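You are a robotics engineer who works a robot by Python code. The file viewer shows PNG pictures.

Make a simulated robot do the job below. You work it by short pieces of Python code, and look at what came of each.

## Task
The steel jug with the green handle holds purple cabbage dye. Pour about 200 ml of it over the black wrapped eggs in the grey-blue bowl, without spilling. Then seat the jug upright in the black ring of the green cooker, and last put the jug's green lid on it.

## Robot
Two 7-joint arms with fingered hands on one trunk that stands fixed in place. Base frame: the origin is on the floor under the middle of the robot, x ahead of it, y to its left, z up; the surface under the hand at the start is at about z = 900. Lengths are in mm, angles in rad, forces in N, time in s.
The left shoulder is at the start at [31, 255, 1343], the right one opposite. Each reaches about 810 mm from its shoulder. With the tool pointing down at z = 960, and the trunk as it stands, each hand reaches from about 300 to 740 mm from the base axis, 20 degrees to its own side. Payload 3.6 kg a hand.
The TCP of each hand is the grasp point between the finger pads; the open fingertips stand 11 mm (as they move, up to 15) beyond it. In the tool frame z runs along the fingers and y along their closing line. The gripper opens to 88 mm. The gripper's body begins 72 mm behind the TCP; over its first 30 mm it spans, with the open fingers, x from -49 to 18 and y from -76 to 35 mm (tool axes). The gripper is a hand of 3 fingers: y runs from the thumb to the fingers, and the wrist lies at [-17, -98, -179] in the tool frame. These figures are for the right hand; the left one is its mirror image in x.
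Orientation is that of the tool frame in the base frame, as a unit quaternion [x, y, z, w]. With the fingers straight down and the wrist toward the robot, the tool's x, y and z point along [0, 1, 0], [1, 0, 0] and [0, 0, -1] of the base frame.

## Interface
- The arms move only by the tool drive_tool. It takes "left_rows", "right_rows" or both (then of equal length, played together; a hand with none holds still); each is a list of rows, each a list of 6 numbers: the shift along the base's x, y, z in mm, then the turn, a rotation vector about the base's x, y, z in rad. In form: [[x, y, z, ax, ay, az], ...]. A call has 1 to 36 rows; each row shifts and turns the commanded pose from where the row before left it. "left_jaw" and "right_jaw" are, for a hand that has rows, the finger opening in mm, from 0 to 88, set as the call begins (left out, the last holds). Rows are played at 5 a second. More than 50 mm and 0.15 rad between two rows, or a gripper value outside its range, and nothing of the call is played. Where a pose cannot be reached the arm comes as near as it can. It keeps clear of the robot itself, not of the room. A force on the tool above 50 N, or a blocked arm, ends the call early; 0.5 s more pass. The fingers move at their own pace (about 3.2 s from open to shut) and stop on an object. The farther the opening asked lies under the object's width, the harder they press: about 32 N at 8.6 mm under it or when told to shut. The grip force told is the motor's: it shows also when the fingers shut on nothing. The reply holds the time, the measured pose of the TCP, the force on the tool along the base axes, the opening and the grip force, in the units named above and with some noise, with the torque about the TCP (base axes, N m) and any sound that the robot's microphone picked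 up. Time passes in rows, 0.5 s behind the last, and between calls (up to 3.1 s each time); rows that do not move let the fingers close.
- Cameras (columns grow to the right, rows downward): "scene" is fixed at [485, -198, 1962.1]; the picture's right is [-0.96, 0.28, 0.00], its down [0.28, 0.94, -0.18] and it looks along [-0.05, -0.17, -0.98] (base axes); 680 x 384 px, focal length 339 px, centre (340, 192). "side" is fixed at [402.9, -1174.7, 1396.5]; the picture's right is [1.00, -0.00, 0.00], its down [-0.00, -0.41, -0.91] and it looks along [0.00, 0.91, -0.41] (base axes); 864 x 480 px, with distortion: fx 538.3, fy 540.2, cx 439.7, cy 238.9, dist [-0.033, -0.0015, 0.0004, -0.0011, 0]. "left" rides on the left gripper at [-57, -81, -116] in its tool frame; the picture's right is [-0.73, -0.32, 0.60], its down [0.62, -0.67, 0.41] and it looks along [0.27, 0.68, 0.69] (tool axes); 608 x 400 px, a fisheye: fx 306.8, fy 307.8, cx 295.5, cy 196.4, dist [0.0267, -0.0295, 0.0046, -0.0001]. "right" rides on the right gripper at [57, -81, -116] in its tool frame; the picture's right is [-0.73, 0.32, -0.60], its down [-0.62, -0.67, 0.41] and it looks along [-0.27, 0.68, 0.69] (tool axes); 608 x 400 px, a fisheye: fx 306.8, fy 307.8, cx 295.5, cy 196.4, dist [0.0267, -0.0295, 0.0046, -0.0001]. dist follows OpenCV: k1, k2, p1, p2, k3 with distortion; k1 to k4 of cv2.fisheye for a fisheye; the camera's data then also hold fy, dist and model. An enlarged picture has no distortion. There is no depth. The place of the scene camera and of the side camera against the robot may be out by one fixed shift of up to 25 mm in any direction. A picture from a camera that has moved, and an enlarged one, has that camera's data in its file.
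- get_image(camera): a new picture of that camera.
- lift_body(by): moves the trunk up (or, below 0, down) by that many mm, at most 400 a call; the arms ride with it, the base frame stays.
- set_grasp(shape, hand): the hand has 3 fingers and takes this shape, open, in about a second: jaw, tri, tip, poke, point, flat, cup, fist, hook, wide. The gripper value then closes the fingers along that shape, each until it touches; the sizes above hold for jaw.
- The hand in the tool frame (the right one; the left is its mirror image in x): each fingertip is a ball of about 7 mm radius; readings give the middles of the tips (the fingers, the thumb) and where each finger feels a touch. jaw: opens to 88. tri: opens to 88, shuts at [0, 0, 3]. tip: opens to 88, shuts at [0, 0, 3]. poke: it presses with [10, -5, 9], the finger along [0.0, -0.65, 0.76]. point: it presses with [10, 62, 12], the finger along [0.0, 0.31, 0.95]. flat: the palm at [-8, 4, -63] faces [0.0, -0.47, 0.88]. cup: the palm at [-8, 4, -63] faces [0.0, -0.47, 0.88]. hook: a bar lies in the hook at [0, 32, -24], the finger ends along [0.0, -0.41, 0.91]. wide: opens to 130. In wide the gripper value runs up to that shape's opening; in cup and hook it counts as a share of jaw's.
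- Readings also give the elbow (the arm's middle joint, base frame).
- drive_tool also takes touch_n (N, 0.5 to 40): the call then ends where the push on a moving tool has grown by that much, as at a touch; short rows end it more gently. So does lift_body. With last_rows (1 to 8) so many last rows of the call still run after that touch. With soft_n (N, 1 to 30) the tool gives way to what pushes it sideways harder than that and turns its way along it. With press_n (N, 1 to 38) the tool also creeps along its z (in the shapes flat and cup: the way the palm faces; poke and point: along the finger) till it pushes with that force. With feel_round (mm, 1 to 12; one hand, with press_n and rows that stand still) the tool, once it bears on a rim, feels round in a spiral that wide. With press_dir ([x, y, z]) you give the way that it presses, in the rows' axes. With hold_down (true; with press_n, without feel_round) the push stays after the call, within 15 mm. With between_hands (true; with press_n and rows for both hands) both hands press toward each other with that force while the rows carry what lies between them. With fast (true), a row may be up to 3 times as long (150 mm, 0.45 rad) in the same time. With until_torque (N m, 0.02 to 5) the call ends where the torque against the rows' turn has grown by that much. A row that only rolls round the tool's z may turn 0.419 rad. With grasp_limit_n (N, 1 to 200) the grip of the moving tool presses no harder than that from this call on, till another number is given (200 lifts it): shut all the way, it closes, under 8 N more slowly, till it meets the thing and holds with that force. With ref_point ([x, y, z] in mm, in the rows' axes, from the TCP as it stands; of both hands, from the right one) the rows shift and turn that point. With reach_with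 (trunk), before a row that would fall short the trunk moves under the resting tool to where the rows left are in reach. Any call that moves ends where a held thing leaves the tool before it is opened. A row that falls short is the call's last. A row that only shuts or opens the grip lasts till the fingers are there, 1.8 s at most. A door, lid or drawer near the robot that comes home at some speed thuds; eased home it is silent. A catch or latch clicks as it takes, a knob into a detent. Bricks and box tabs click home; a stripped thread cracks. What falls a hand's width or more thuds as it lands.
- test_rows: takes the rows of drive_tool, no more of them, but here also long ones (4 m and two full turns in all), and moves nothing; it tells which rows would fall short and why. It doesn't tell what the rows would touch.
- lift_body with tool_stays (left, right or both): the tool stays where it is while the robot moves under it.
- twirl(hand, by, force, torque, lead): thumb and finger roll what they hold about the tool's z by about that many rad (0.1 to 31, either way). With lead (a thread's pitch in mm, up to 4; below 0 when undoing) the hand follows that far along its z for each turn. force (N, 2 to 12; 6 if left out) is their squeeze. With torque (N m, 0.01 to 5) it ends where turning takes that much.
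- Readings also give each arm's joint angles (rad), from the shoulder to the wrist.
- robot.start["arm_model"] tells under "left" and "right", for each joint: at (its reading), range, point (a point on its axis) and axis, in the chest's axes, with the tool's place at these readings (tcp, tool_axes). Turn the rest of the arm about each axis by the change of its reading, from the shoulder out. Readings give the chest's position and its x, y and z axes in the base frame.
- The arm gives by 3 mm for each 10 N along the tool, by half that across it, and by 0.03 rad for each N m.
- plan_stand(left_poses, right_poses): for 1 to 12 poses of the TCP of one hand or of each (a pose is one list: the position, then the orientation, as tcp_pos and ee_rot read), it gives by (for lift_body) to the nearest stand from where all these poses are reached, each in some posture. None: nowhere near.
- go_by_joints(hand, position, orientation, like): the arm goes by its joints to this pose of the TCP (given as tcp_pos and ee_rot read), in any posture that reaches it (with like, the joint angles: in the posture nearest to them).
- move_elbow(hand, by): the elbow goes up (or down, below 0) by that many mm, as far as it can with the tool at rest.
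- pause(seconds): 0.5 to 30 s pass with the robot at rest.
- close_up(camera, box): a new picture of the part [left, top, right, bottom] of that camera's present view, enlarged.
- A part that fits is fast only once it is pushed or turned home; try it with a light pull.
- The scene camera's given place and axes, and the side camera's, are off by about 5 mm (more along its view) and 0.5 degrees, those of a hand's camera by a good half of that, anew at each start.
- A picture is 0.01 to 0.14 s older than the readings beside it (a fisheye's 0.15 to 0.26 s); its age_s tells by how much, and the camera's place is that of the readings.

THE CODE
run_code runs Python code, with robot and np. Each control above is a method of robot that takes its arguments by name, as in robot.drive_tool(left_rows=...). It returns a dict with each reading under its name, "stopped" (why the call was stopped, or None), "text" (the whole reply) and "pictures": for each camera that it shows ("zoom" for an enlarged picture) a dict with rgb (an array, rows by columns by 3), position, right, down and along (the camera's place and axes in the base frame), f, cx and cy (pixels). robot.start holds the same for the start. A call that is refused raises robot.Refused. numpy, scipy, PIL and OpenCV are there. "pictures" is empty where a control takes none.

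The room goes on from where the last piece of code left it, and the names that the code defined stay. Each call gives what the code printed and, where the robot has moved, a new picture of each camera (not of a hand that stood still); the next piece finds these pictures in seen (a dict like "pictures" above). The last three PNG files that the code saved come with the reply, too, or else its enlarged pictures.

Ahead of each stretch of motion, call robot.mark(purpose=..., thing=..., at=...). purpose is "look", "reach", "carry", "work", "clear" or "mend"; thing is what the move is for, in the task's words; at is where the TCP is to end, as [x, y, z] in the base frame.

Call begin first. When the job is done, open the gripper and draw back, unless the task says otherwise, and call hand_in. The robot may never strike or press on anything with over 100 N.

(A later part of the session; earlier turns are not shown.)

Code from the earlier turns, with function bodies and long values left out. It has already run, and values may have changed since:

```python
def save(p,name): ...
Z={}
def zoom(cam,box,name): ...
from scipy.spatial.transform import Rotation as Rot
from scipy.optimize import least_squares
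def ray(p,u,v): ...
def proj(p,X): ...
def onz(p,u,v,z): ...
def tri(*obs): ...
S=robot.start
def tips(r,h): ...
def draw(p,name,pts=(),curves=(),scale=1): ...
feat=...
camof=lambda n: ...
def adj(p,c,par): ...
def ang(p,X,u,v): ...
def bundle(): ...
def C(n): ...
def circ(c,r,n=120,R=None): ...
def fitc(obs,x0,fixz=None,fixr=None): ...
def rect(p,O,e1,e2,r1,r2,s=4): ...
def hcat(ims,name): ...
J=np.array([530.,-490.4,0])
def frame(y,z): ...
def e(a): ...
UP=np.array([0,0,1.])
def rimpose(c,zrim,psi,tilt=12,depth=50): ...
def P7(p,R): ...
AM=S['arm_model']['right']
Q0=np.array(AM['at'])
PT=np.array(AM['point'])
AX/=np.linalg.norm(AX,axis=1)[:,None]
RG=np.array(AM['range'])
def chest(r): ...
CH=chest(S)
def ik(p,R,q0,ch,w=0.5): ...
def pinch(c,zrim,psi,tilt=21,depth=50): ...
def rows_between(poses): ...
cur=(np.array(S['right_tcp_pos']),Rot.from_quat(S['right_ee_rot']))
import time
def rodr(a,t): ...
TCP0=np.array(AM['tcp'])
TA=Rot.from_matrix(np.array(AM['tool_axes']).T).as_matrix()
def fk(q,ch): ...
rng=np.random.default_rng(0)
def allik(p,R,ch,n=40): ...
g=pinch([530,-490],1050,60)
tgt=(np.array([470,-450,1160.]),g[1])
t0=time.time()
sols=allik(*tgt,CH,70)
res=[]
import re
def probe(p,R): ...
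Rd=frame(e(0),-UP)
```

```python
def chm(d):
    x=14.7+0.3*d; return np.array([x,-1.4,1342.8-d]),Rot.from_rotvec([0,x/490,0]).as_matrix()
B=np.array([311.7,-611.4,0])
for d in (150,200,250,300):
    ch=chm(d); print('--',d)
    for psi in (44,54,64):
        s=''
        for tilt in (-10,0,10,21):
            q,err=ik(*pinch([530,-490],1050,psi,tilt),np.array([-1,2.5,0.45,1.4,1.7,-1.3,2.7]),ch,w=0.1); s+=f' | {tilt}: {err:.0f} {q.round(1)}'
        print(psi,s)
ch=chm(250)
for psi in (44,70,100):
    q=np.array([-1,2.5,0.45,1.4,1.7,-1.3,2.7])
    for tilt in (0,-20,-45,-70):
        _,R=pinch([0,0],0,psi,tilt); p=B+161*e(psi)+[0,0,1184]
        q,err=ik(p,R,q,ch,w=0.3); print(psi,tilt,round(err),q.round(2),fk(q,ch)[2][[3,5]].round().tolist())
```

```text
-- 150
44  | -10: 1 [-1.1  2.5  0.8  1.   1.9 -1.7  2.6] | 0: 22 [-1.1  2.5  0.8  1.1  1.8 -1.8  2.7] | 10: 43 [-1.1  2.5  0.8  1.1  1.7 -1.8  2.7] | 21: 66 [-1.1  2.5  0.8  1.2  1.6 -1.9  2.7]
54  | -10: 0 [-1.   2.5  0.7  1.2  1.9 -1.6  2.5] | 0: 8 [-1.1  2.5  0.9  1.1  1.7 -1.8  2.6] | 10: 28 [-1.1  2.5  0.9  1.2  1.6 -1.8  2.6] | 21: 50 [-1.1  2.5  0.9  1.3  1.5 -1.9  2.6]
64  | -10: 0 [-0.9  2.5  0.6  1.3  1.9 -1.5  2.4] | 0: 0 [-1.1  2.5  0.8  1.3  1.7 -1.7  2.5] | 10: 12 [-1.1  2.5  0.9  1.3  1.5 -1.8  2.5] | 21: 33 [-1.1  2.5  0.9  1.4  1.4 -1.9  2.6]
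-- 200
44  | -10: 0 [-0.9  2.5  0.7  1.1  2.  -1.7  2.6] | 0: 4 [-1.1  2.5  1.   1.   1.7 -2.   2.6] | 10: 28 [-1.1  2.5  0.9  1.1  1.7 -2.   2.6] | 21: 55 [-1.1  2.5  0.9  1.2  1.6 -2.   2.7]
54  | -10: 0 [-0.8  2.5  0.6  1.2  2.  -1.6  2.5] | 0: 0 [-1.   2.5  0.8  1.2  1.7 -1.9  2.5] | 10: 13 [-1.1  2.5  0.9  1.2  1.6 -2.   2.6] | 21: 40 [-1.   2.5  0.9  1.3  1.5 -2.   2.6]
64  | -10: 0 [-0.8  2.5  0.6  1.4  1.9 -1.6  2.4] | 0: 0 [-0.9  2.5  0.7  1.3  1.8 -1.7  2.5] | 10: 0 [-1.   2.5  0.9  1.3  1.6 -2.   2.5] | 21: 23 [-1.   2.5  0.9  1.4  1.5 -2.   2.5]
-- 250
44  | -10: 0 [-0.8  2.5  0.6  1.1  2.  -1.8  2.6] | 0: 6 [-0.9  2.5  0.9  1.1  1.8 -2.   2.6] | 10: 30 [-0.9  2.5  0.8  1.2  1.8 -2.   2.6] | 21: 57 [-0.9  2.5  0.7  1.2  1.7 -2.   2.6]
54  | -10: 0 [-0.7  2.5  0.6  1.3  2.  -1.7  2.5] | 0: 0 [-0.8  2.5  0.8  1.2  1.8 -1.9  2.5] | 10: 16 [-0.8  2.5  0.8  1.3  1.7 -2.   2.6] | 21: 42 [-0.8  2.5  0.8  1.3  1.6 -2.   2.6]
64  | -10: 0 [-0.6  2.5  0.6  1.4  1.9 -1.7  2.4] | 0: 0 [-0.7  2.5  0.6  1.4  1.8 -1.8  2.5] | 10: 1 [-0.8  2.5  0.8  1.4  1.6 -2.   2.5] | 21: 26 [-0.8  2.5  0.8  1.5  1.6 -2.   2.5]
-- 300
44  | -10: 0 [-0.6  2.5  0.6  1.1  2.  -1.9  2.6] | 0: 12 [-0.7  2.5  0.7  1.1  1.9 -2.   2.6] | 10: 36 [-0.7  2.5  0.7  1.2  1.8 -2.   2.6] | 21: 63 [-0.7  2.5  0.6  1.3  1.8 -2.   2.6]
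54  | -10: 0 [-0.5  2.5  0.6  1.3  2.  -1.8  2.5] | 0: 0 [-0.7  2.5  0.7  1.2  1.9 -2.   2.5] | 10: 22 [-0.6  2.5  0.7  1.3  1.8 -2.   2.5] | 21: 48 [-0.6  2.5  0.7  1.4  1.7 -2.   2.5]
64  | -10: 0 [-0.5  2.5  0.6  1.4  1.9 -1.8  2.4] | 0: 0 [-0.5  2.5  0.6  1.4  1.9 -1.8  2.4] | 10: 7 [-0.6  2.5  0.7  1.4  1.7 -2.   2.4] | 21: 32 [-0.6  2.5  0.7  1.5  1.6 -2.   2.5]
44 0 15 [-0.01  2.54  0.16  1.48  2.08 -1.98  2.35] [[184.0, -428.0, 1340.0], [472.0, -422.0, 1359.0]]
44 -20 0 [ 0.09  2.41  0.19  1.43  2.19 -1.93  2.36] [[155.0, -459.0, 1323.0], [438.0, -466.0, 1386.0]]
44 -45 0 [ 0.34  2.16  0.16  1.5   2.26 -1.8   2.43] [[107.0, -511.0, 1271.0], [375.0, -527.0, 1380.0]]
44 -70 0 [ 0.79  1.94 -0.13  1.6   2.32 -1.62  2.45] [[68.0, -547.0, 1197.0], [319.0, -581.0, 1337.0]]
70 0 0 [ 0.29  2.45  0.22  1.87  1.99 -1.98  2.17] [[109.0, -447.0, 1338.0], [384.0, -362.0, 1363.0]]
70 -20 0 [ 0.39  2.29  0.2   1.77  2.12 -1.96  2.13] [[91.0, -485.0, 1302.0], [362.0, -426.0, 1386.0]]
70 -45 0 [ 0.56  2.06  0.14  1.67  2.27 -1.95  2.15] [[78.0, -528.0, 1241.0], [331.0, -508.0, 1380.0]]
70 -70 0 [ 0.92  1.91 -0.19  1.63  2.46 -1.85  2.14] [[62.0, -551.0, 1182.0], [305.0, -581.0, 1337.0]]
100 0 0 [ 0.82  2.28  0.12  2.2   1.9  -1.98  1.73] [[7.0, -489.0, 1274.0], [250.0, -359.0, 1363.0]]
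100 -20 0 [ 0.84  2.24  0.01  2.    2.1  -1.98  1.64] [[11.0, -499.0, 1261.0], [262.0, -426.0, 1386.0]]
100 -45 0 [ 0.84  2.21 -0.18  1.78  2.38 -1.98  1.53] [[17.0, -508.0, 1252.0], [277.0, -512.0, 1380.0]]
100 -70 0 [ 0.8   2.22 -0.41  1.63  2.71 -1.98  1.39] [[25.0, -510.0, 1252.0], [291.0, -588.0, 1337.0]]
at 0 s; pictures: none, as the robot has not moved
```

```python
def best(p,R,ch,q0):
    def res(q):
        a,b,_=fk(q,ch); m=np.minimum(q-RG[:,0],RG[:,1]-q)
        return np.r_[a-p,200*(b*R.inv()).as_rotvec(),3*np.exp(-6*m)]
    s=least_squares(res,np.clip(q0,RG[:,0]+.01,RG[:,1]-.01),bounds=(RG[:,0],RG[:,1])); q=s.x;m=np.minimum(q-RG[:,0],RG[:,1]-q)
    return q,np.linalg.norm(s.fun[:6]),m.min(),m.argmin()+1
qs=np.array([-.8,2.4,0.45,1.4,1.7,-1.3,2.4])
for d in (0,80,120,160,200):
    ch=chm(d); print('--',d)
    for psi in (44,54,60,66,74):
        print(' pick',psi,[ (tilt,)+tuple(round(float(x),2) for x in best(*pinch([530,-490],1050,psi,tilt),ch,qs)[1:]) for tilt in (-8,0,8)])
    for psi in (50,70,90):
        print(' pour',psi,[(tilt,)+tuple(round(float(x),2) for x in best(B+161*e(psi)+[0,0,1184],pinch([0,0],0,psi,tilt)[1],ch,qs)[1:]) for tilt in (-20,-45,-75)])
    print(' seat',[(psi,)+tuple(round(float(x),2) for x in best(*pinch([711,-344],1140,psi,21),ch,qs)[1:]) for psi in (130,150,170)])
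    print(' lid',[(t,)+tuple(round(float(x),2) for x in best(np.array([711,-344,1165.]),pinch([0,0],0,180,t)[1],ch,qs)[1:]) for t in (10,20,30)])
```

```text
-- 0
 pick 44 [(-8, 88.51, 0.0, 1.0), (0, 103.9, 0.0, 1.0), (8, 120.08, 0.0, 1.0)]
 pick 54 [(-8, 77.63, 0.0, 1.0), (0, 92.11, 0.0, 1.0), (8, 107.54, 0.0, 1.0)]
 pick 60 [(-8, 70.6, 0.0, 1.0), (0, 84.49, 0.0, 1.0), (8, 99.45, 0.0, 1.0)]
 pick 66 [(-8, 63.24, 0.0, 1.0), (0, 76.51, 0.0, 1.0), (8, 90.99, 0.0, 1.0)]
 pick 74 [(-8, 52.99, 0.0, 1.0), (0, 65.39, 0.0, 1.0), (8, 79.22, 0.0, 1.0)]
 pour 50 [(-20, 0.0, 0.39, 7.0), (-45, 0.0, 0.58, 7.0), (-75, 0.0, 0.67, 6.0)]
 pour 70 [(-20, 0.0, 0.51, 4.0), (-45, 0.0, 0.37, 6.0), (-75, 0.0, 0.51, 6.0)]
 pour 90 [(-20, 0.01, 0.27, 4.0), (-45, 0.01, 0.24, 6.0), (-75, 0.01, 0.32, 6.0)]
 seat [(130, 85.33, 0.0, 1.0), (150, 39.55, 0.0, 2.0), (170, 2.45, 0.0, 1.0)]
 lid [(10, 21.15, 0.0, 1.0), (20, 9.02, 0.0, 1.0), (30, 4.5, 0.0, 1.0)]
-- 80
 pick 44 [(-8, 34.09, 0.0, 1.0), (0, 50.59, 0.0, 1.0), (8, 67.58, 0.0, 1.0)]
 pick 54 [(-8, 22.01, 0.0, 1.0), (0, 37.51, 0.0, 1.0), (8, 53.69, 0.0, 1.0)]
 pick 60 [(-8, 14.2, 0.0, 1.0), (0, 29.06, 0.0, 1.0), (8, 44.73, 0.0, 1.0)]
 pick 66 [(-8, 6.01, 0.0, 1.0), (0, 20.18, 0.0, 1.0), (8, 35.35, 0.0, 1.0)]
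 pick 74 [(-8, 0.32, 0.02, 1.0), (0, 7.78, 0.0, 1.0), (8, 22.27, 0.0, 1.0)]
 pour 50 [(-20, 0.0, 0.38, 2.0), (-45, 0.0, 0.58, 2.0), (-75, 0.0, 0.5, 6.0)]
 pour 70 [(-20, 0.0, 0.43, 2.0), (-45, 0.0, 0.57, 6.0), (-75, 0.0, 0.34, 6.0)]
 pour 90 [(-20, 0.01, 0.28, 4.0), (-45, 0.0, 0.49, 4.0), (-75, 0.04, 0.16, 6.0)]
 seat [(130, 38.48, 0.0, 2.0), (150, 0.2, 0.04, 2.0), (170, 0.03, 0.19, 2.0)]
 lid [(10, 0.17, 0.06, 2.0), (20, 0.07, 0.13, 2.0), (30, 0.04, 0.16, 2.0)]
-- 120
 pick 44 [(-8, 12.82, 0.0, 1.0), (0, 29.24, 0.0, 1.0), (8, 46.05, 0.0, 1.0)]
 pick 54 [(-8, 0.5, 0.0, 2.0), (0, 15.58, 0.0, 1.0), (8, 31.53, 0.0, 1.0)]
 pick 60 [(-8, 0.3, 0.03, 2.0), (0, 6.76, 0.0, 1.0), (8, 22.17, 0.0, 1.0)]
 pick 66 [(-8, 0.19, 0.07, 2.0), (0, 0.38, 0.01, 2.0), (8, 12.37, 0.0, 1.0)]
 pick 74 [(-8, 0.11, 0.11, 2.0), (0, 0.2, 0.06, 2.0), (8, 0.39, 0.0, 2.0)]
 pour 50 [(-20, 0.01, 0.33, 2.0), (-45, 0.0, 0.53, 2.0), (-75, 0.0, 0.42, 6.0)]
 pour 70 [(-20, 0.0, 0.37, 6.0), (-45, 0.0, 0.49, 6.0), (-75, 0.01, 0.26, 6.0)]
 pour 90 [(-20, 0.01, 0.31, 4.0), (-45, 0.0, 0.45, 6.0), (-75, 0.1, 0.08, 6.0)]
 seat [(130, 21.63, 0.0, 1.0), (150, 0.09, 0.1, 2.0), (170, 0.01, 0.27, 2.0)]
 lid [(10, 0.09, 0.11, 2.0), (20, 0.03, 0.18, 2.0), (30, 0.02, 0.22, 2.0)]
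-- 160
 pick 44 [(-8, 0.4, 0.01, 2.0), (0, 11.43, 0.0, 1.0), (8, 27.69, 0.0, 2.0)]
 pick 54 [(-8, 0.18, 0.07, 2.0), (0, 0.42, 0.0, 2.0), (8, 12.56, 0.0, 1.0)]
 pick 60 [(-8, 0.11, 0.1, 2.0), (0, 0.25, 0.04, 2.0), (8, 2.82, 0.0, 1.0)]
 pick 66 [(-8, 0.07, 0.13, 2.0), (0, 0.15, 0.07, 2.0), (8, 0.31, 0.01, 2.0)]
 pick 74 [(-8, 0.04, 0.18, 2.0), (0, 0.08, 0.12, 2.0), (8, 0.16, 0.06, 2.0)]
 pour 50 [(-20, 0.01, 0.27, 6.0), (-45, 0.0, 0.45, 6.0), (-75, 0.01, 0.33, 6.0)]
 pour 70 [(-20, 0.01, 0.31, 6.0), (-45, 0.0, 0.42, 6.0), (-75, 0.03, 0.18, 6.0)]
 pour 90 [(-20, 0.01, 0.33, 6.0), (-45, 0.0, 0.37, 6.0), (-75, 0.28, 0.0, 6.0)]
 seat [(130, 9.35, 0.0, 1.0), (150, 0.05, 0.15, 2.0), (170, 0.01, 0.33, 2.0)]
 lid [(10, 0.06, 0.14, 2.0), (20, 0.02, 0.22, 2.0), (30, 0.01, 0.27, 2.0)]
-- 200
 pick 44 [(-8, 0.19, 0.06, 2.0), (0, 0.85, 0.0, 2.0), (8, 16.39, 0.0, 2.0)]
 pick 54 [(-8, 0.09, 0.12, 2.0), (0, 0.22, 0.04, 2.0), (8, 1.75, 0.0, 2.0)]
 pick 60 [(-8, 0.06, 0.15, 2.0), (0, 0.14, 0.08, 2.0), (8, 0.32, 0.01, 2.0)]
 pick 66 [(-8, 0.04, 0.18, 2.0), (0, 0.09, 0.11, 2.0), (8, 0.2, 0.05, 2.0)]
 pick 74 [(-8, 0.02, 0.22, 2.0), (0, 0.05, 0.16, 2.0), (8, 0.11, 0.1, 2.0)]
 pour 50 [(-20, 0.03, 0.21, 6.0), (-45, 0.0, 0.38, 6.0), (-75, 0.02, 0.24, 6.0)]
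 pour 70 [(-20, 0.02, 0.24, 6.0), (-45, 0.01, 0.34, 6.0), (-75, 0.1, 0.09, 6.0)]
 pour 90 [(-20, 0.01, 0.26, 6.0), (-45, 0.01, 0.29, 6.0), (-75, 12.62, 0.0, 1.0)]
 seat [(130, 2.0, 0.0, 2.0), (150, 0.03, 0.19, 2.0), (170, 0.0, 0.38, 2.0)]
 lid [(10, 0.05, 0.15, 2.0), (20, 0.01, 0.24, 2.0), (30, 0.01, 0.31, 2.0)]
at 0 s; pictures: none, as the robot has not moved
```

```python
print('pink tuft',tri((C('s4'),220,160),(C('d2'),492,130)))
print('pink cross',tri((C('s4'),162,144),(C('d2'),540,274)))
print('green end',tri((C('s4'),201,33),(C('d2'),396,449)))
for y in (-600,-580,-560): 
    o,d=ray(C('d2'),375,65); print('cyan tuft top if y',y,o+d*(y-o[1])/d[1])
    o,d=ray(C('d2'),540,127); print('  pink egg top',o+d*(y-o[1])/d[1])
def oncyl(p,u,v,c,r,far=True):
    o,d=ray(p,u,v);a=d[:2]@d[:2];b=2*(o[:2]-c[:2])@d[:2];cc=((o[:2]-c[:2])**2).sum()-r*r
    t=(-b+(1 if far else -1)*np.sqrt(b*b-4*a*cc))/2/a;return o+t*d
print('1500',oncyl(C('s3'),360,137,J,73.5),'1000',oncyl(C('s3'),370,174,J,73.5),'liq',oncyl(C('s3'),370,206,J,73.5))
RC=np.array([710.7,-344.5,0])
cs=[circ(RC+[0,0,976],96),circ(RC+[0,0,976],79),circ(RC+[0,0,996],86)]
draw(C('d6'),'a',curves=cs,scale=1.6);draw(C('s5'),'b',curves=cs,scale=2)
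zoom('right',[170,280,345,400],'r5');
```

```text
pink tuft (array([ 337. , -622.4, 1037.9]), [2.3, 2.3])
pink cross (array([ 359. , -661. ,  999.7]), [0.8, 0.8])
green end (array([ 313.2, -734.3,  983.9]), [0.8, 0.8])
cyan tuft top if y -600 [ 293.11  -600.    1053.259]
  pink egg top [ 355.862 -600.    1024.944]
cyan tuft top if y -580 [ 289.535 -580.    1041.993]
  pink egg top [ 354.456 -580.    1012.701]
cyan tuft top if y -560 [ 285.961 -560.    1030.728]
  pink egg top [ 353.049 -560.    1000.457]
1500 [ 479.022 -543.348 1009.145] 1000 [ 479.303 -543.617  974.966] liq [ 482.209 -546.241  938.859]
r5 (608, 608, 3) {'position': array([ 247.9, -426.1, 1299.9]), 'right': array([ 0.32 , -0.735,  0.598]), 'down': array([-0.665, -0.624, -0.411]), 'along': array([ 0.675, -0.266, -0.688]), 'f': 864.6, 'cx': 443.3, 'cy': -175.4, 'age_s': 0.235}
at 0 s; pictures: a.png, b.png, r5.png
```

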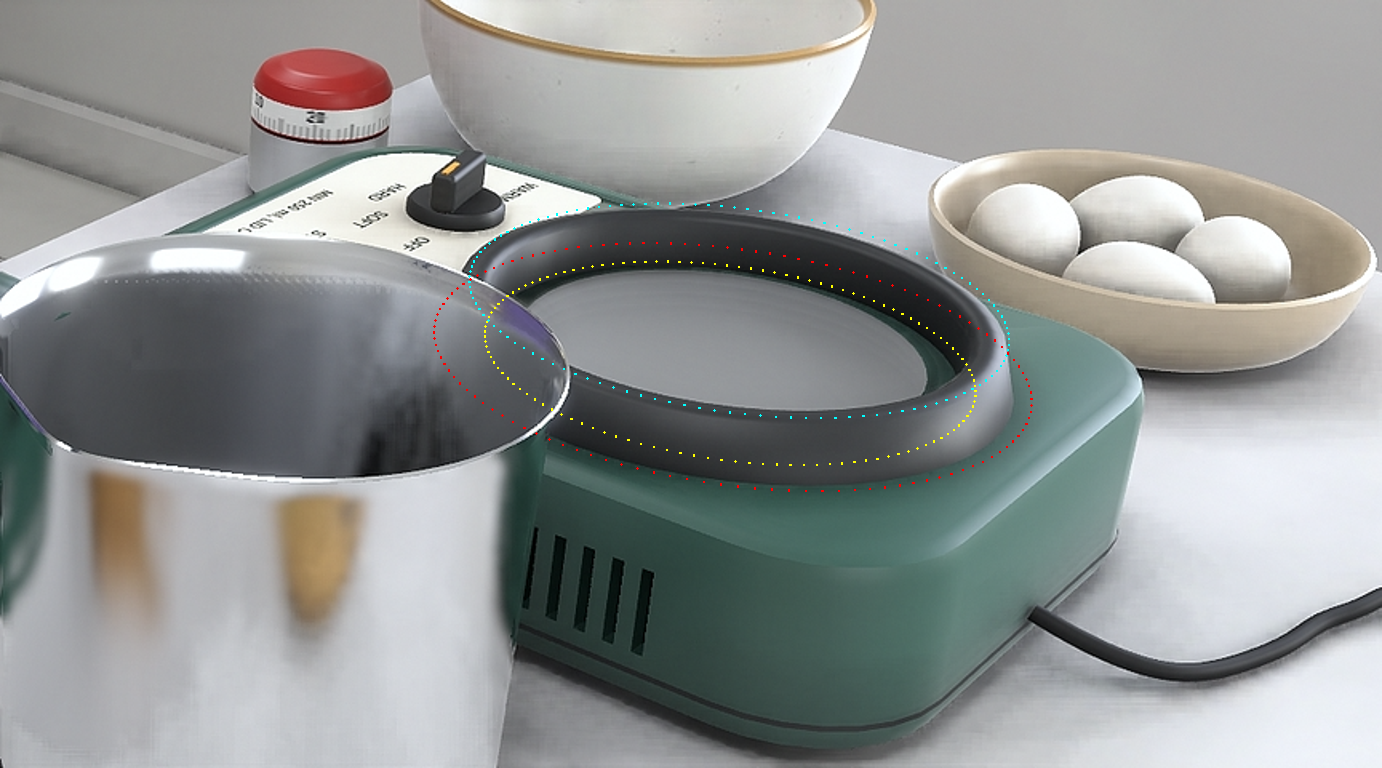

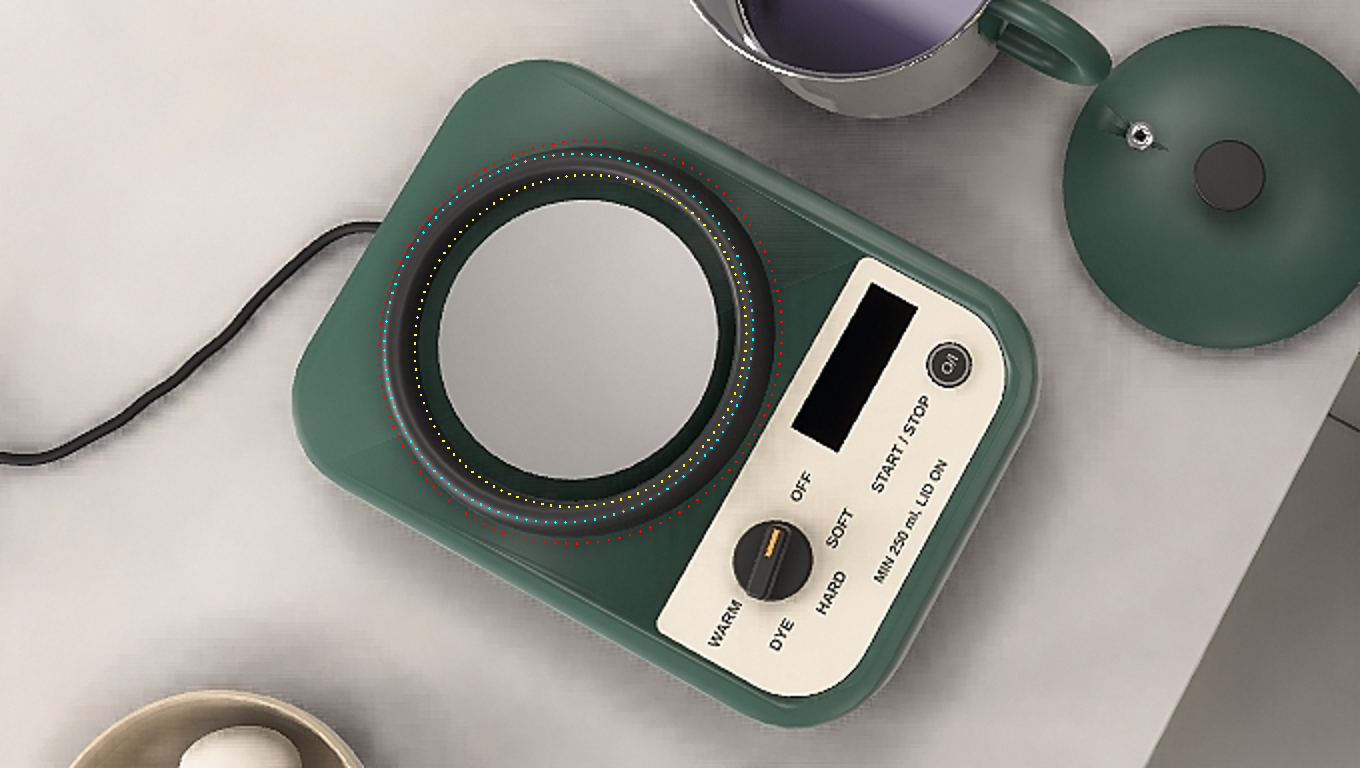

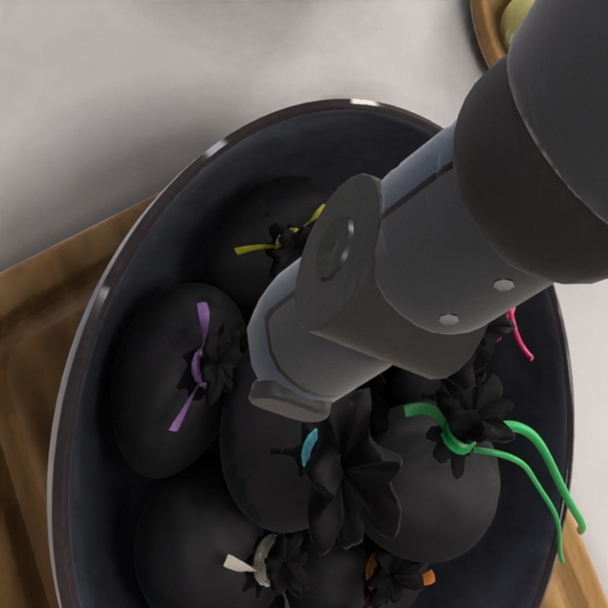

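```python
def sil(p,u,v,c):
    o,d=ray(p,u,v); t=((c[:2]-o[:2])@d[:2])/(d[:2]@d[:2]); X=o+t*d; return round(np.linalg.norm(X[:2]-c[:2]),1),round(X[2],1)
print([sil(C('d1'),u,v,J) for u,v in [(297.5,165),(298,220),(298,300),(298.5,350),(586,190),(576,250),(568,305),(559,370)]])
def show(r,h='right'):
    print(r['stopped'],'t',r['clock'],'tcp',r[h+'_tcp_pos'],r[h+'_ee_rot'],'F',r[h+'_ft_force'],'T',r[h+'_ft_torque'],'w',r[h+'_grip_width'],'g',r[h+'_grasp_force'],'q',r[h+'_joint angles'],'elbow',r[h+'_elbow'])
def pose(r): return np.array(r['right_tcp_pos']),Rot.from_quat(r['right_ee_rot'])
robot.mark(purpose='reach',thing='steel jug',at=[571,-429,1000])
r=robot.lift_body(by=-190,tool_stays='right'); print(r['text'])
CH=chest(r);cur=pose(r)
```

```text
[(np.float64(76.9), np.float64(1033.2)), (np.float64(75.9), np.float64(999.3)), (np.float64(74.7), np.float64(947.9)), (np.float64(73.6), np.float64(914.3)), (np.float64(75.7), np.float64(1031.6)), (np.float64(74.3), np.float64(995.3)), (np.float64(73.5), np.float64(960.7)), (np.float64(72.7), np.float64(918.3))]
clock: 1.4
left_tcp_pos: [476.6, -13.2, 1280.3]
left_ee_rot: [0.706, 0.708, -0.001, -0.001]
left_ft_force: [-0.2, 0.4, -0.4]
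left_ft_torque: [0.01, 0.01, -0.01]
left_grip_width: 87.9
left_grasp_force: 0.0
left_shape: jaw
left_fingertips: [[-10.3, 51.3, 2.6], [9.7, 50.6, 2.3], [-0.1, -51.2, 1.7]]
left_joint angles: [1.534, 0.096, -1.072, 1.681, 0.846, -1.958, 1.251]
left_elbow: [345.6, 256.5, 1324.9]
right_tcp_pos: [328.3, -483.8, 1185.6]
right_ee_rot: [0.707, 0.707, 0.0, -0.001]
right_ft_force: [-0.4, 0.9, 0.3]
right_ft_torque: [0.01, 0.01, 0.02]
right_grip_width: 87.6
right_grasp_force: 0.1
right_shape: jaw
right_fingertips: [[10.5, 51.2, 3.3], [-10.3, 51.6, 3.1], [-0.3, -50.8, 1.4]]
right_joint angles: [0.061, 2.562, -0.768, 2.241, 0.763, 0.117, 1.461]
right_elbow: [45.4, -442.9, 1581.0]
right hand out of reach, approached as far as the arm can: row 1
trunk travel left (down, up): [-474.0, 284.0]
chest position: [14.7, -1.6, 1333.1]
chest axes: [[0.9994, 0.0001, -0.0339], [0.0, 1.0, 0.0014], [0.0339, -0.0014, 0.9994]]
at 1 s; pictures: scene, left, side
```

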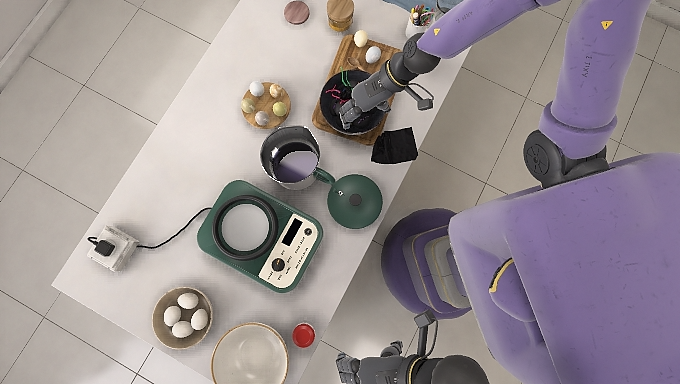

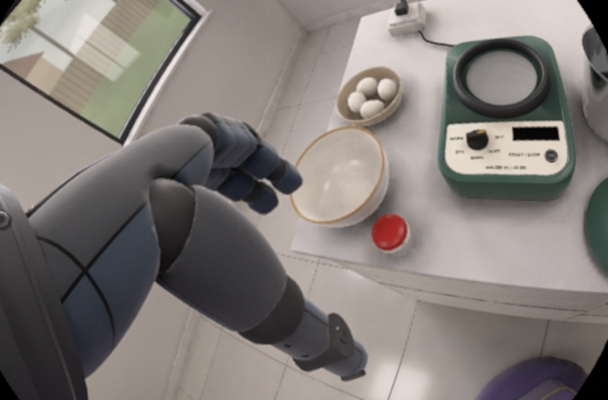

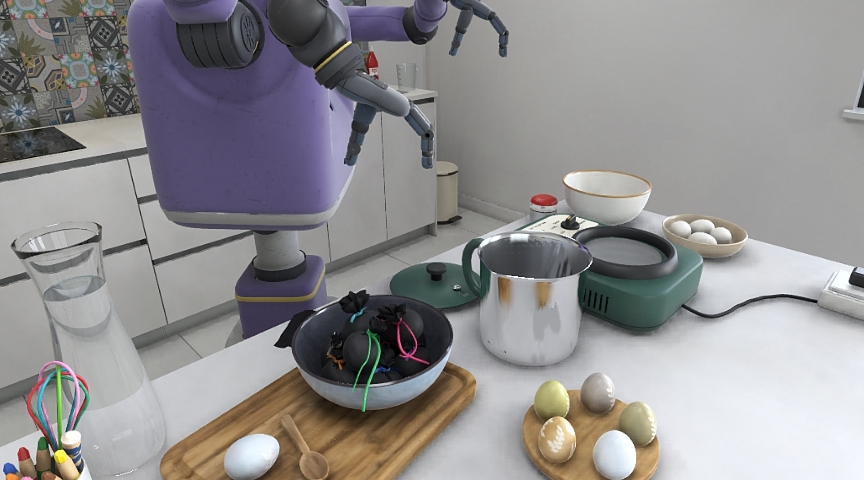

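```python
from scipy.spatial.transform import Slerp
def seg(a,b,n,ease=True):
    s=np.linspace(0,1,n+1)[1:]
    if ease: s=(1-np.cos(np.pi*s))/2
    w=(b[1]*a[1].inv()).as_rotvec()
    return [(a[0]+(b[0]-a[0])*t,Rot.from_rotvec(w*t)*a[1]) for t in s]
def track(path,q,ch,every=3):
    q=np.array(q)
    for i,(p,R) in enumerate(path):
        q,err=ik(p,R,q,ch,w=1.0)
        if i%every==0 or i==len(path)-1: print(i,round(err,1),q.round(2),fk(q,ch)[2][[3,5]].round().tolist())
    return q
PSI=56;G=pinch(J,1050,PSI,-3)
for p in ([500,-450,1290],[520,-450,1300],[490,-470,1230],[470,-470,1186],[500,-490,1290]):
    path=seg(cur,(np.array(p,float),G[1]),24)
    print(p,robot.test_rows(right_rows=rows_between([cur]+path))['text'].split('\n')[0])
    track(path,r['right_joint angles'],CH,8)
```

```text
[500, -450, 1290] right hand would fall short: row 4, 5, 6, 7, 8, 9, 10, 11, 12, 13, 14, 15, 16, 17, 18, 19, 20, 21, 22 (row 4: joint 2 at its end (1 is at the shoulder); short by 4.0 mm and 0.052 rad; another posture of the arm reaches the last pose; with reach_with the robot looks for a place from which the rows are in reach)
0 0.1 [ 0.07  2.54 -0.75  2.23  0.48  0.09  1.74] [[43.0, -449.0, 1579.0], [231.0, -500.0, 1365.0]]
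8 0.0 [-0.02  2.54 -0.37  2.21  1.4  -0.54  1.59] [[72.0, -441.0, 1582.0], [295.0, -430.0, 1398.0]]
16 0.0 [-0.53  2.54  0.31  1.59  1.87 -1.49  2.16] [[194.0, -425.0, 1540.0], [463.0, -365.0, 1453.0]]
23 0.0 [-0.84  2.54  0.69  1.15  1.85 -1.9   2.37] [[251.0, -417.0, 1488.0], [535.0, -367.0, 1474.0]]
[520, -450, 1300] right hand would fall short: row 4, 5, 6, 7, 8, 9, 10, 11, 12, 13, 14, 15, 16, 17, 18, 19, 20, 21, 22 (row 4: joint 2 at its end (1 is at the shoulder); short by 6.0 mm and 0.052 rad; another posture of the arm reaches the last pose; with reach_with the robot looks for a place from which the rows are in reach)
0 0.1 [ 0.07  2.54 -0.75  2.23  0.48  0.09  1.74] [[43.0, -449.0, 1579.0], [231.0, -500.0, 1365.0]]
8 0.1 [-0.03  2.54 -0.35  2.19  1.43 -0.55  1.56] [[75.0, -440.0, 1582.0], [301.0, -430.0, 1401.0]]
16 0.0 [-0.58  2.54  0.38  1.5   1.86 -1.53  2.12] [[205.0, -423.0, 1532.0], [479.0, -365.0, 1461.0]]
23 4.1 [-0.94  2.54  0.87  1.02  1.72 -1.98  2.32] [[265.0, -414.0, 1469.0], [550.0, -369.0, 1483.0]]
[490, -470, 1230] every row is in reach
0 0.0 [ 0.07  2.54 -0.75  2.23  0.5   0.09  1.73] [[43.0, -449.0, 1579.0], [231.0, -500.0, 1365.0]]
8 0.0 [-0.07  2.54 -0.4   2.22  1.28 -0.49  1.7 ] [[82.0, -442.0, 1579.0], [292.0, -436.0, 1380.0]]
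16 0.0 [-0.56  2.54  0.2   1.66  1.85 -1.34  2.22] [[200.0, -427.0, 1533.0], [455.0, -381.0, 1404.0]]
23 0.0 [-0.82  2.54  0.47  1.27  1.94 -1.68  2.41] [[248.0, -421.0, 1487.0], [525.0, -387.0, 1414.0]]
[470, -470, 1186] every row is in reach
0 0.0 [ 0.07  2.54 -0.75  2.23  0.51  0.09  1.72] [[44.0, -449.0, 1579.0], [231.0, -500.0, 1365.0]]
8 0.0 [-0.01  2.38 -0.39  2.24  1.19 -0.64  1.69] [[67.0, -477.0, 1551.0], [286.0, -436.0, 1366.0]]
16 0.0 [-0.58  2.54  0.14  1.76  1.81 -1.25  2.31] [[203.0, -429.0, 1529.0], [439.0, -381.0, 1369.0]]
23 0.0 [-0.8   2.54  0.35  1.42  1.98 -1.53  2.49] [[244.0, -424.0, 1489.0], [505.0, -387.0, 1370.0]]
[500, -490, 1290] right hand would fall short: row 4, 5, 6, 7, 8, 9, 10, 11, 12, 13, 14, 15, 16, 17, 18, 19, 20, 21 (row 4: joint 2 at its end (1 is at the shoulder); short by 4.0 mm and 0.052 rad; another posture of the arm reaches the last pose; with reach_with the robot looks for a place from which the rows are in reach)
0 0.1 [ 0.07  2.54 -0.75  2.23  0.49  0.09  1.74] [[43.0, -449.0, 1579.0], [231.0, -500.0, 1365.0]]
8 0.1 [-0.02  2.54 -0.4   2.18  1.42 -0.51  1.54] [[71.0, -442.0, 1582.0], [295.0, -442.0, 1398.0]]
16 0.0 [-0.51  2.54  0.21  1.55  1.88 -1.43  2.08] [[190.0, -427.0, 1542.0], [463.0, -397.0, 1453.0]]
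23 0.0 [-0.82  2.54  0.56  1.08  1.88 -1.83  2.25] [[247.0, -420.0, 1490.0], [535.0, -407.0, 1474.0]]
at 1 s; pictures: scene, side
```

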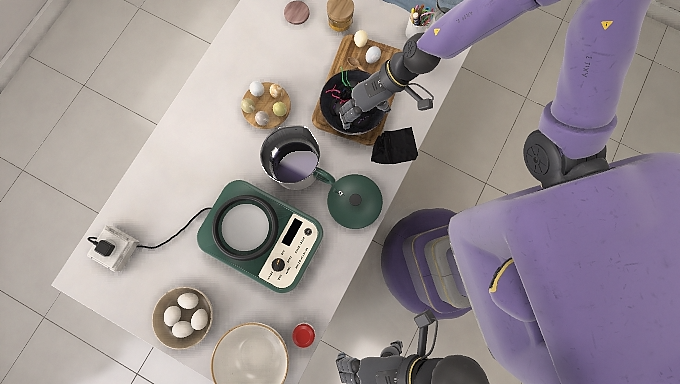

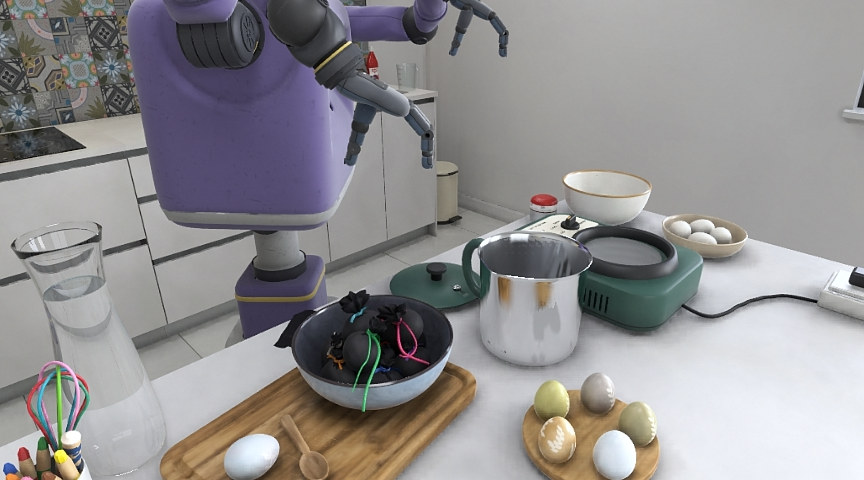

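```python
def bez(a,ctrl,b,n,ease=True):
    from math import comb
    s=np.linspace(0,1,n+1)[1:]
    if ease: s=(1-np.cos(np.pi*s))/2
    P=[a[0]]+[np.array(c,float) for c in ctrl]+[b[0]];m=len(P)-1
    w=(b[1]*a[1].inv()).as_rotvec()
    return [(sum(comb(m,i)*t**i*(1-t)**(m-i)*P[i] for i in range(m+1)),Rot.from_rotvec(w*t)*a[1]) for t in s]
def test(path): 
    return robot.test_rows(right_rows=rows_between([cur]+path))['text'].split('\n')[0]
for c,p in (([440,-490,1180],[505,-470,1265]),([460,-490,1175],[520,-465,1265]),([440,-500,1170],[495,-475,1265])):
    path=bez(cur,[c],(np.array(p,float),G[1]),26); print(p,test(path),np.linalg.norm(np.array(rows_between([cur]+path))[:,3:],axis=1).max())
```

```text
[505, -470, 1265] every row is in reach 0.13045181582113063
[520, -465, 1265] every row is in reach 0.13045181582113063
[495, -475, 1265] every row is in reach 0.13045181582113063
at 1 s; pictures: scene, side
```

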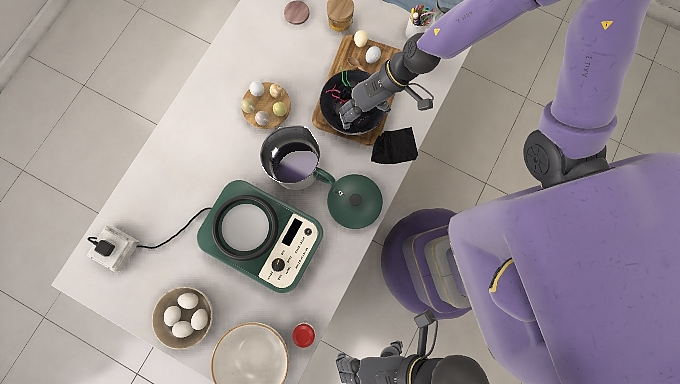

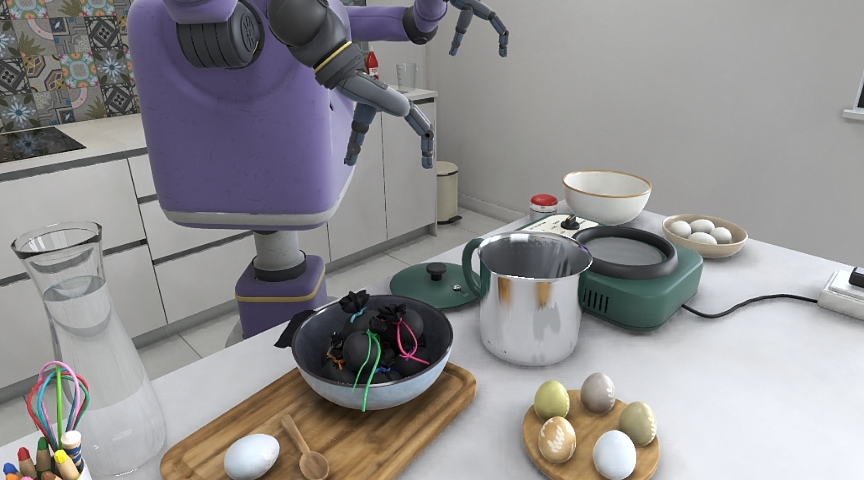

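```python
CMD=cur
def play(path,**kw):
    global CMD,cur,r,CH
    r=robot.drive_tool(right_rows=rows_between([CMD]+path),**kw)
    cur=pose(r);CH=chest(r)
    extra=[l for l in r['text'].split('\n') if not re.match(r'(clock|left_|right_|trunk travel|chest )',l)]
    CMD=path[-1] if not r['stopped'] and not any('reach' in l for l in extra) else cur
    show(r); print(extra,'err',(cur[0]-path[-1][0]).round(1),(cur[1]*path[-1][1].inv()).as_rotvec().round(3))
    return r
def test(path): 
    return robot.test_rows(right_rows=rows_between([CMD]+path))['text'].split('\n')[0]
robot.mark(purpose='reach',thing='steel jug',at=[571,-429,1000])
play(bez(cur,[[455,-490,1175]],(np.array([515,-467,1268.]),G[1]),26),right_jaw=36); print(r['right_fingertips'],CH)
```

```text
None t 7.7 tcp [512.2, -465.8, 1267.5] [0.956, -0.292, 0.005, -0.026] F [0.6, -0.4, 0.7] T [0.0, 0.01, -0.01] w 37.1 g 0.0 q [-0.871, 2.552, 0.628, 1.103, 1.873, -1.836, 2.328] elbow [258.8, -414.2, 1479.8]
["right joints allow a turn about the tool's z of: [0.175, -3.84]"] err [-2.8  1.2 -0.5] [0.003 0.004 0.001]
[[9.5, 24.6, 3.1], [-10.8, 24.7, 3.2], [0.3, -26.6, 3.0]] (array([  16.8,   -1.3, 1331.6]), array([[ 0.999,  0.   ,  0.035],
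       [ 0.   ,  1.   , -0.001],
       [-0.035,  0.001,  0.999]]))
at 8 s; pictures: scene, right, side
```

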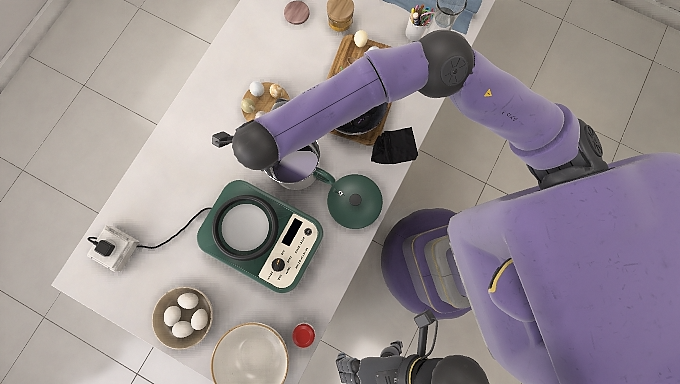

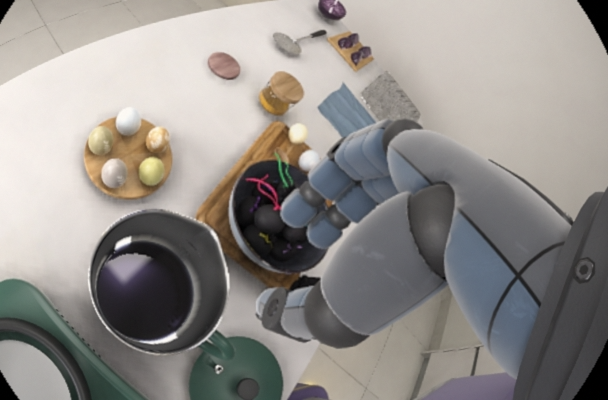

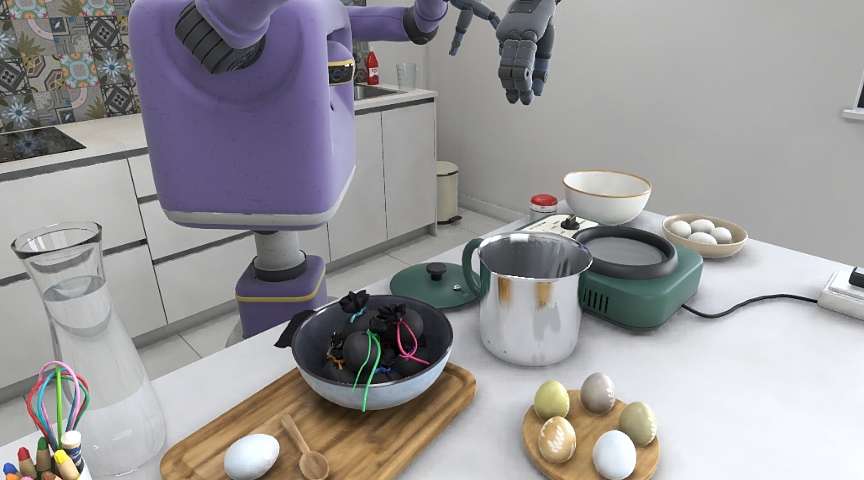

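```python
def zoom(cam,box,name):
    rr=robot.close_up(camera=cam,box=box)
    p=rr['pictures']['zoom']; Z[name]=p; save(p,name+'.png'); return rr
rr=zoom('right',[80,195,245,365],'r6'); print(rr.keys()); print(rr['text'])
cs=[circ(J+[0,0,1050.4],80.5),circ(J+[0,0,937],72)]
draw(C('r6'),'r6',curves=cs,pts=[[466,-552.3,1050.5]],scale=1.6)
zoom('right',[215,140,345,280],'r7');draw(C('r7'),'r7',curves=[circ(B+[0,0,996.4],100.7)],scale=1.3)
zoom('side',[460,0,600,120],'d9');draw(C('d9'),'d9',pts=tips(r,'right'))
```

```text
dict_keys(['stopped', 'text', '2.48 times; it has an f, cx and cy of its own', 'pictures'])
2.48 times; it has an f, cx and cy of its own
at 8 s; pictures: r6.png, r7.png, d9.png
```

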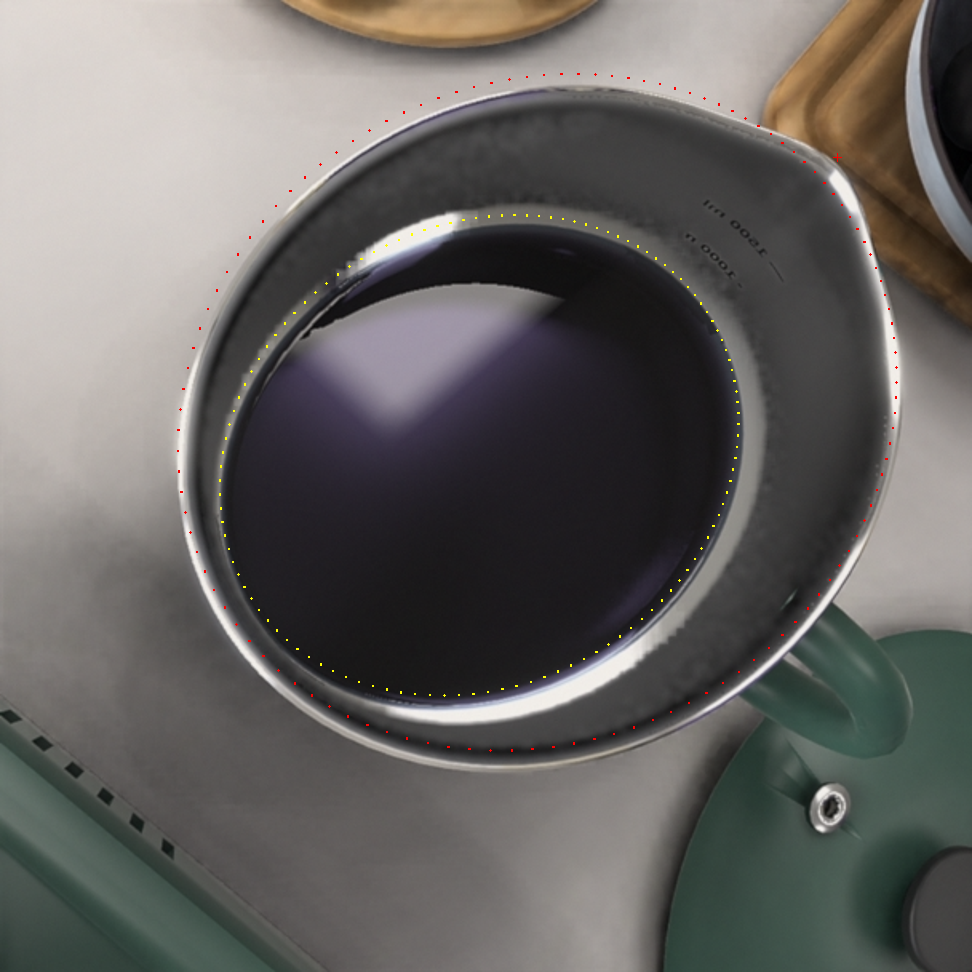

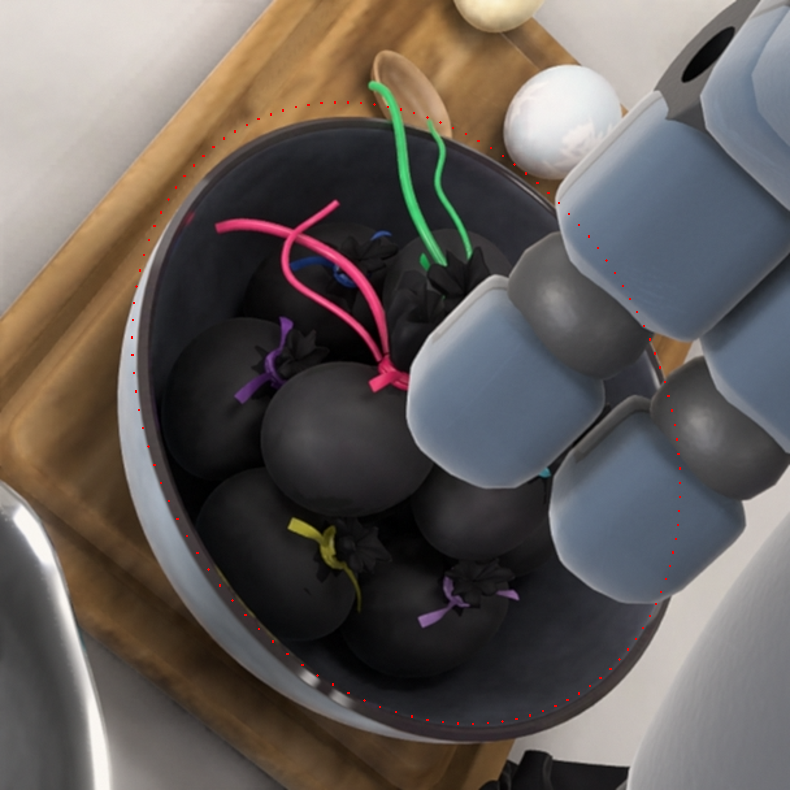

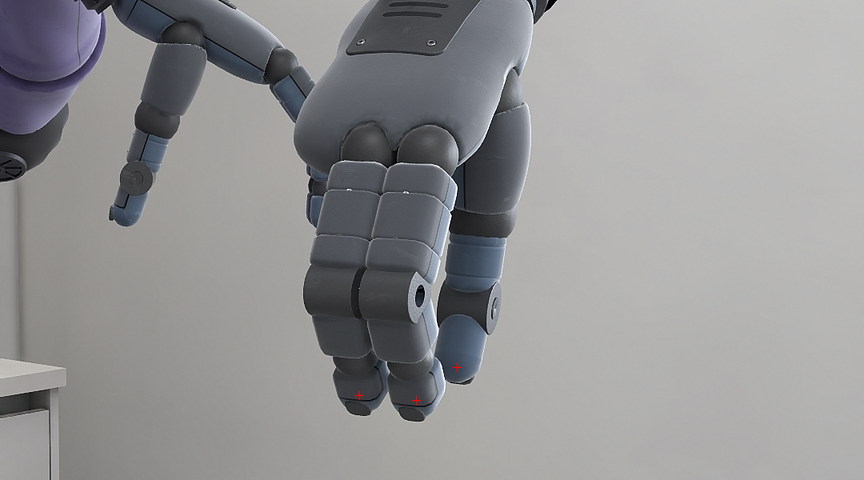

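```python
feat['vent'].append(('r6',830/1.6,807/1.6))
feat['pinkend']=[('s4',128,157),('d2',604,298),('r7',218/1.3,227/1.3)]
feat['pinkend2']=[('s4',174.5,119),('d2',512,271),('r7',337/1.3,204/1.3)]
feat['greenend']=[('s4',201,33),('d2',396,449),('r7',372/1.3,86/1.3),('r5',584,532)]
feat['greenend2']=[('s4',229.5,42),('d2',361,389),('r7',430/1.3,120/1.3),('r5',561,561)]
feat['spout']=[('s3',378,46),('d3',802,178),('r1',472,451),('r6',840/1.6,170/1.6)]
feat['m1500']=[('s3',324,124),('r6',714/1.6,207/1.6)]
PAR=bundle()
for k in feat: print(k,tri(*[(C(n),u,v) for n,u,v in feat[k]]))
robot.mark(purpose='reach',thing='steel jug',at=[571,-429,1000])
r=robot.lift_body(by=-175); print(r['text']); CH=chest(r);cur=pose(r);CMD=cur
```

```text
cost 24.299890651677007
[ -6.256  -2.861 -19.232]
[[ 0.251  0.154 10.595 -0.005  0.003  0.004]
 [ 0.044 -1.643 -2.461 -0.002 -0.002  0.007]
 [-2.36  -0.727  2.489  0.    -0.005 -0.002]
 [-0.067 -0.808  3.529  0.    -0.002  0.001]]
vent (array([ 424.5, -367.7,  927.9]), [0.3, 0.4, 0.2, 0.5, 0.4, 0.4, 0.1, 0.2])
knob (array([ 388.8, -332.4,  948.5]), [0.5, 0.3, 0.1, 0.3])
button (array([ 545.7, -280.4,  977. ]), [0.1, 0.3, 0.1, 0.3])
dispA (array([ 570.6, -328.5,  976. ]), [0.2, 0.2, 0.2, 0.2])
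dispB (array([ 552.6, -310.9,  975.9]), [0.3, 0.1, 0.2, 0.2])
dispC (array([ 608.5, -256.3,  975.5]), [0.2, 0.6, 0.4, 0.9])
dispD (array([ 626. , -273.6,  975.2]), [0.6, 0.3, 0.2, 0.2])
orange (array([ 643.6, -223.8,  997.5]), [0.2, 0.4, 0.3, 0.3, 0.6])
OFF (array([ 628.2, -245.4,  975. ]), [0.2, 0.4, 0.1, 0.4])
SOFT (array([ 617.6, -221.9,  973.8]), [1.2, 1.1, 1.3, 3.2])
HARD (array([ 627.1, -194.6,  975.4]), [0.4, 0.4, 0.4, 1.0])
timer (array([634.2, -15.5, 963.9]), [0.8, 0.8, 0.2])
corner (array([1312.9, -351.7,  903.1]), [1.2, 1.2])
pinkend (array([ 381.4, -660.5,  988.7]), [0.3, 0.2, 0.5])
pinkend2 (array([ 348.9, -667.1, 1005.6]), [0.5, 0.2, 0.5])
greenend (array([ 313.1, -731.1,  981. ]), [0.5, 0.2, 0.8, 0.6])
greenend2 (array([ 299.5, -713.9,  991.8]), [0.5, 0.5, 0.6, 0.8])
spout (array([ 466.2, -549.6, 1049.9]), [0.7, 1.1, 0.3, 0.4])
m1500 (array([ 488.3, -550.8, 1000. ]), [0.1, 0.1])
clock: 10.9
left_tcp_pos: [476.3, -12.1, 1105.3]
left_ee_rot: [0.706, 0.708, -0.001, -0.001]
left_ft_force: [0.3, 0.5, 0.0]
left_ft_torque: [0.02, 0.02, -0.01]
left_grip_width: 87.9
left_grasp_force: 0.1
left_shape: jaw
left_fingertips: [[-10.3, 51.3, 2.6], [9.7, 50.6, 2.3], [-0.1, -51.2, 1.7]]
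left_joint angles: [1.663, 0.108, -1.098, 1.819, 0.929, -2.025, 1.388]
left_elbow: [384.8, 261.0, 1157.9]
right_tcp_pos: [513.4, -464.9, 1092.1]
right_ee_rot: [0.956, -0.292, 0.005, -0.026]
right_ft_force: [0.3, 0.6, 0.5]
right_ft_torque: [0.01, 0.02, 0.01]
right_grip_width: 37.1
right_grasp_force: 0.0
right_shape: jaw
right_fingertips: [[9.5, 24.6, 3.1], [-10.8, 24.7, 3.2], [0.3, -26.6, 3.0]]
right_joint angles: [-0.602, 2.508, 0.482, 1.342, 1.943, -1.772, 2.412]
right_elbow: [260.9, -428.8, 1329.4]
trunk travel left (down, up): [-299.0, 459.0]
chest position: [55.2, -1.5, 1155.9]
chest axes: [[0.9909, 0.0001, -0.1346], [0.0, 1.0, 0.001], [0.1346, -0.001, 0.9909]]
at 11 s; pictures: scene, right, left, side
```

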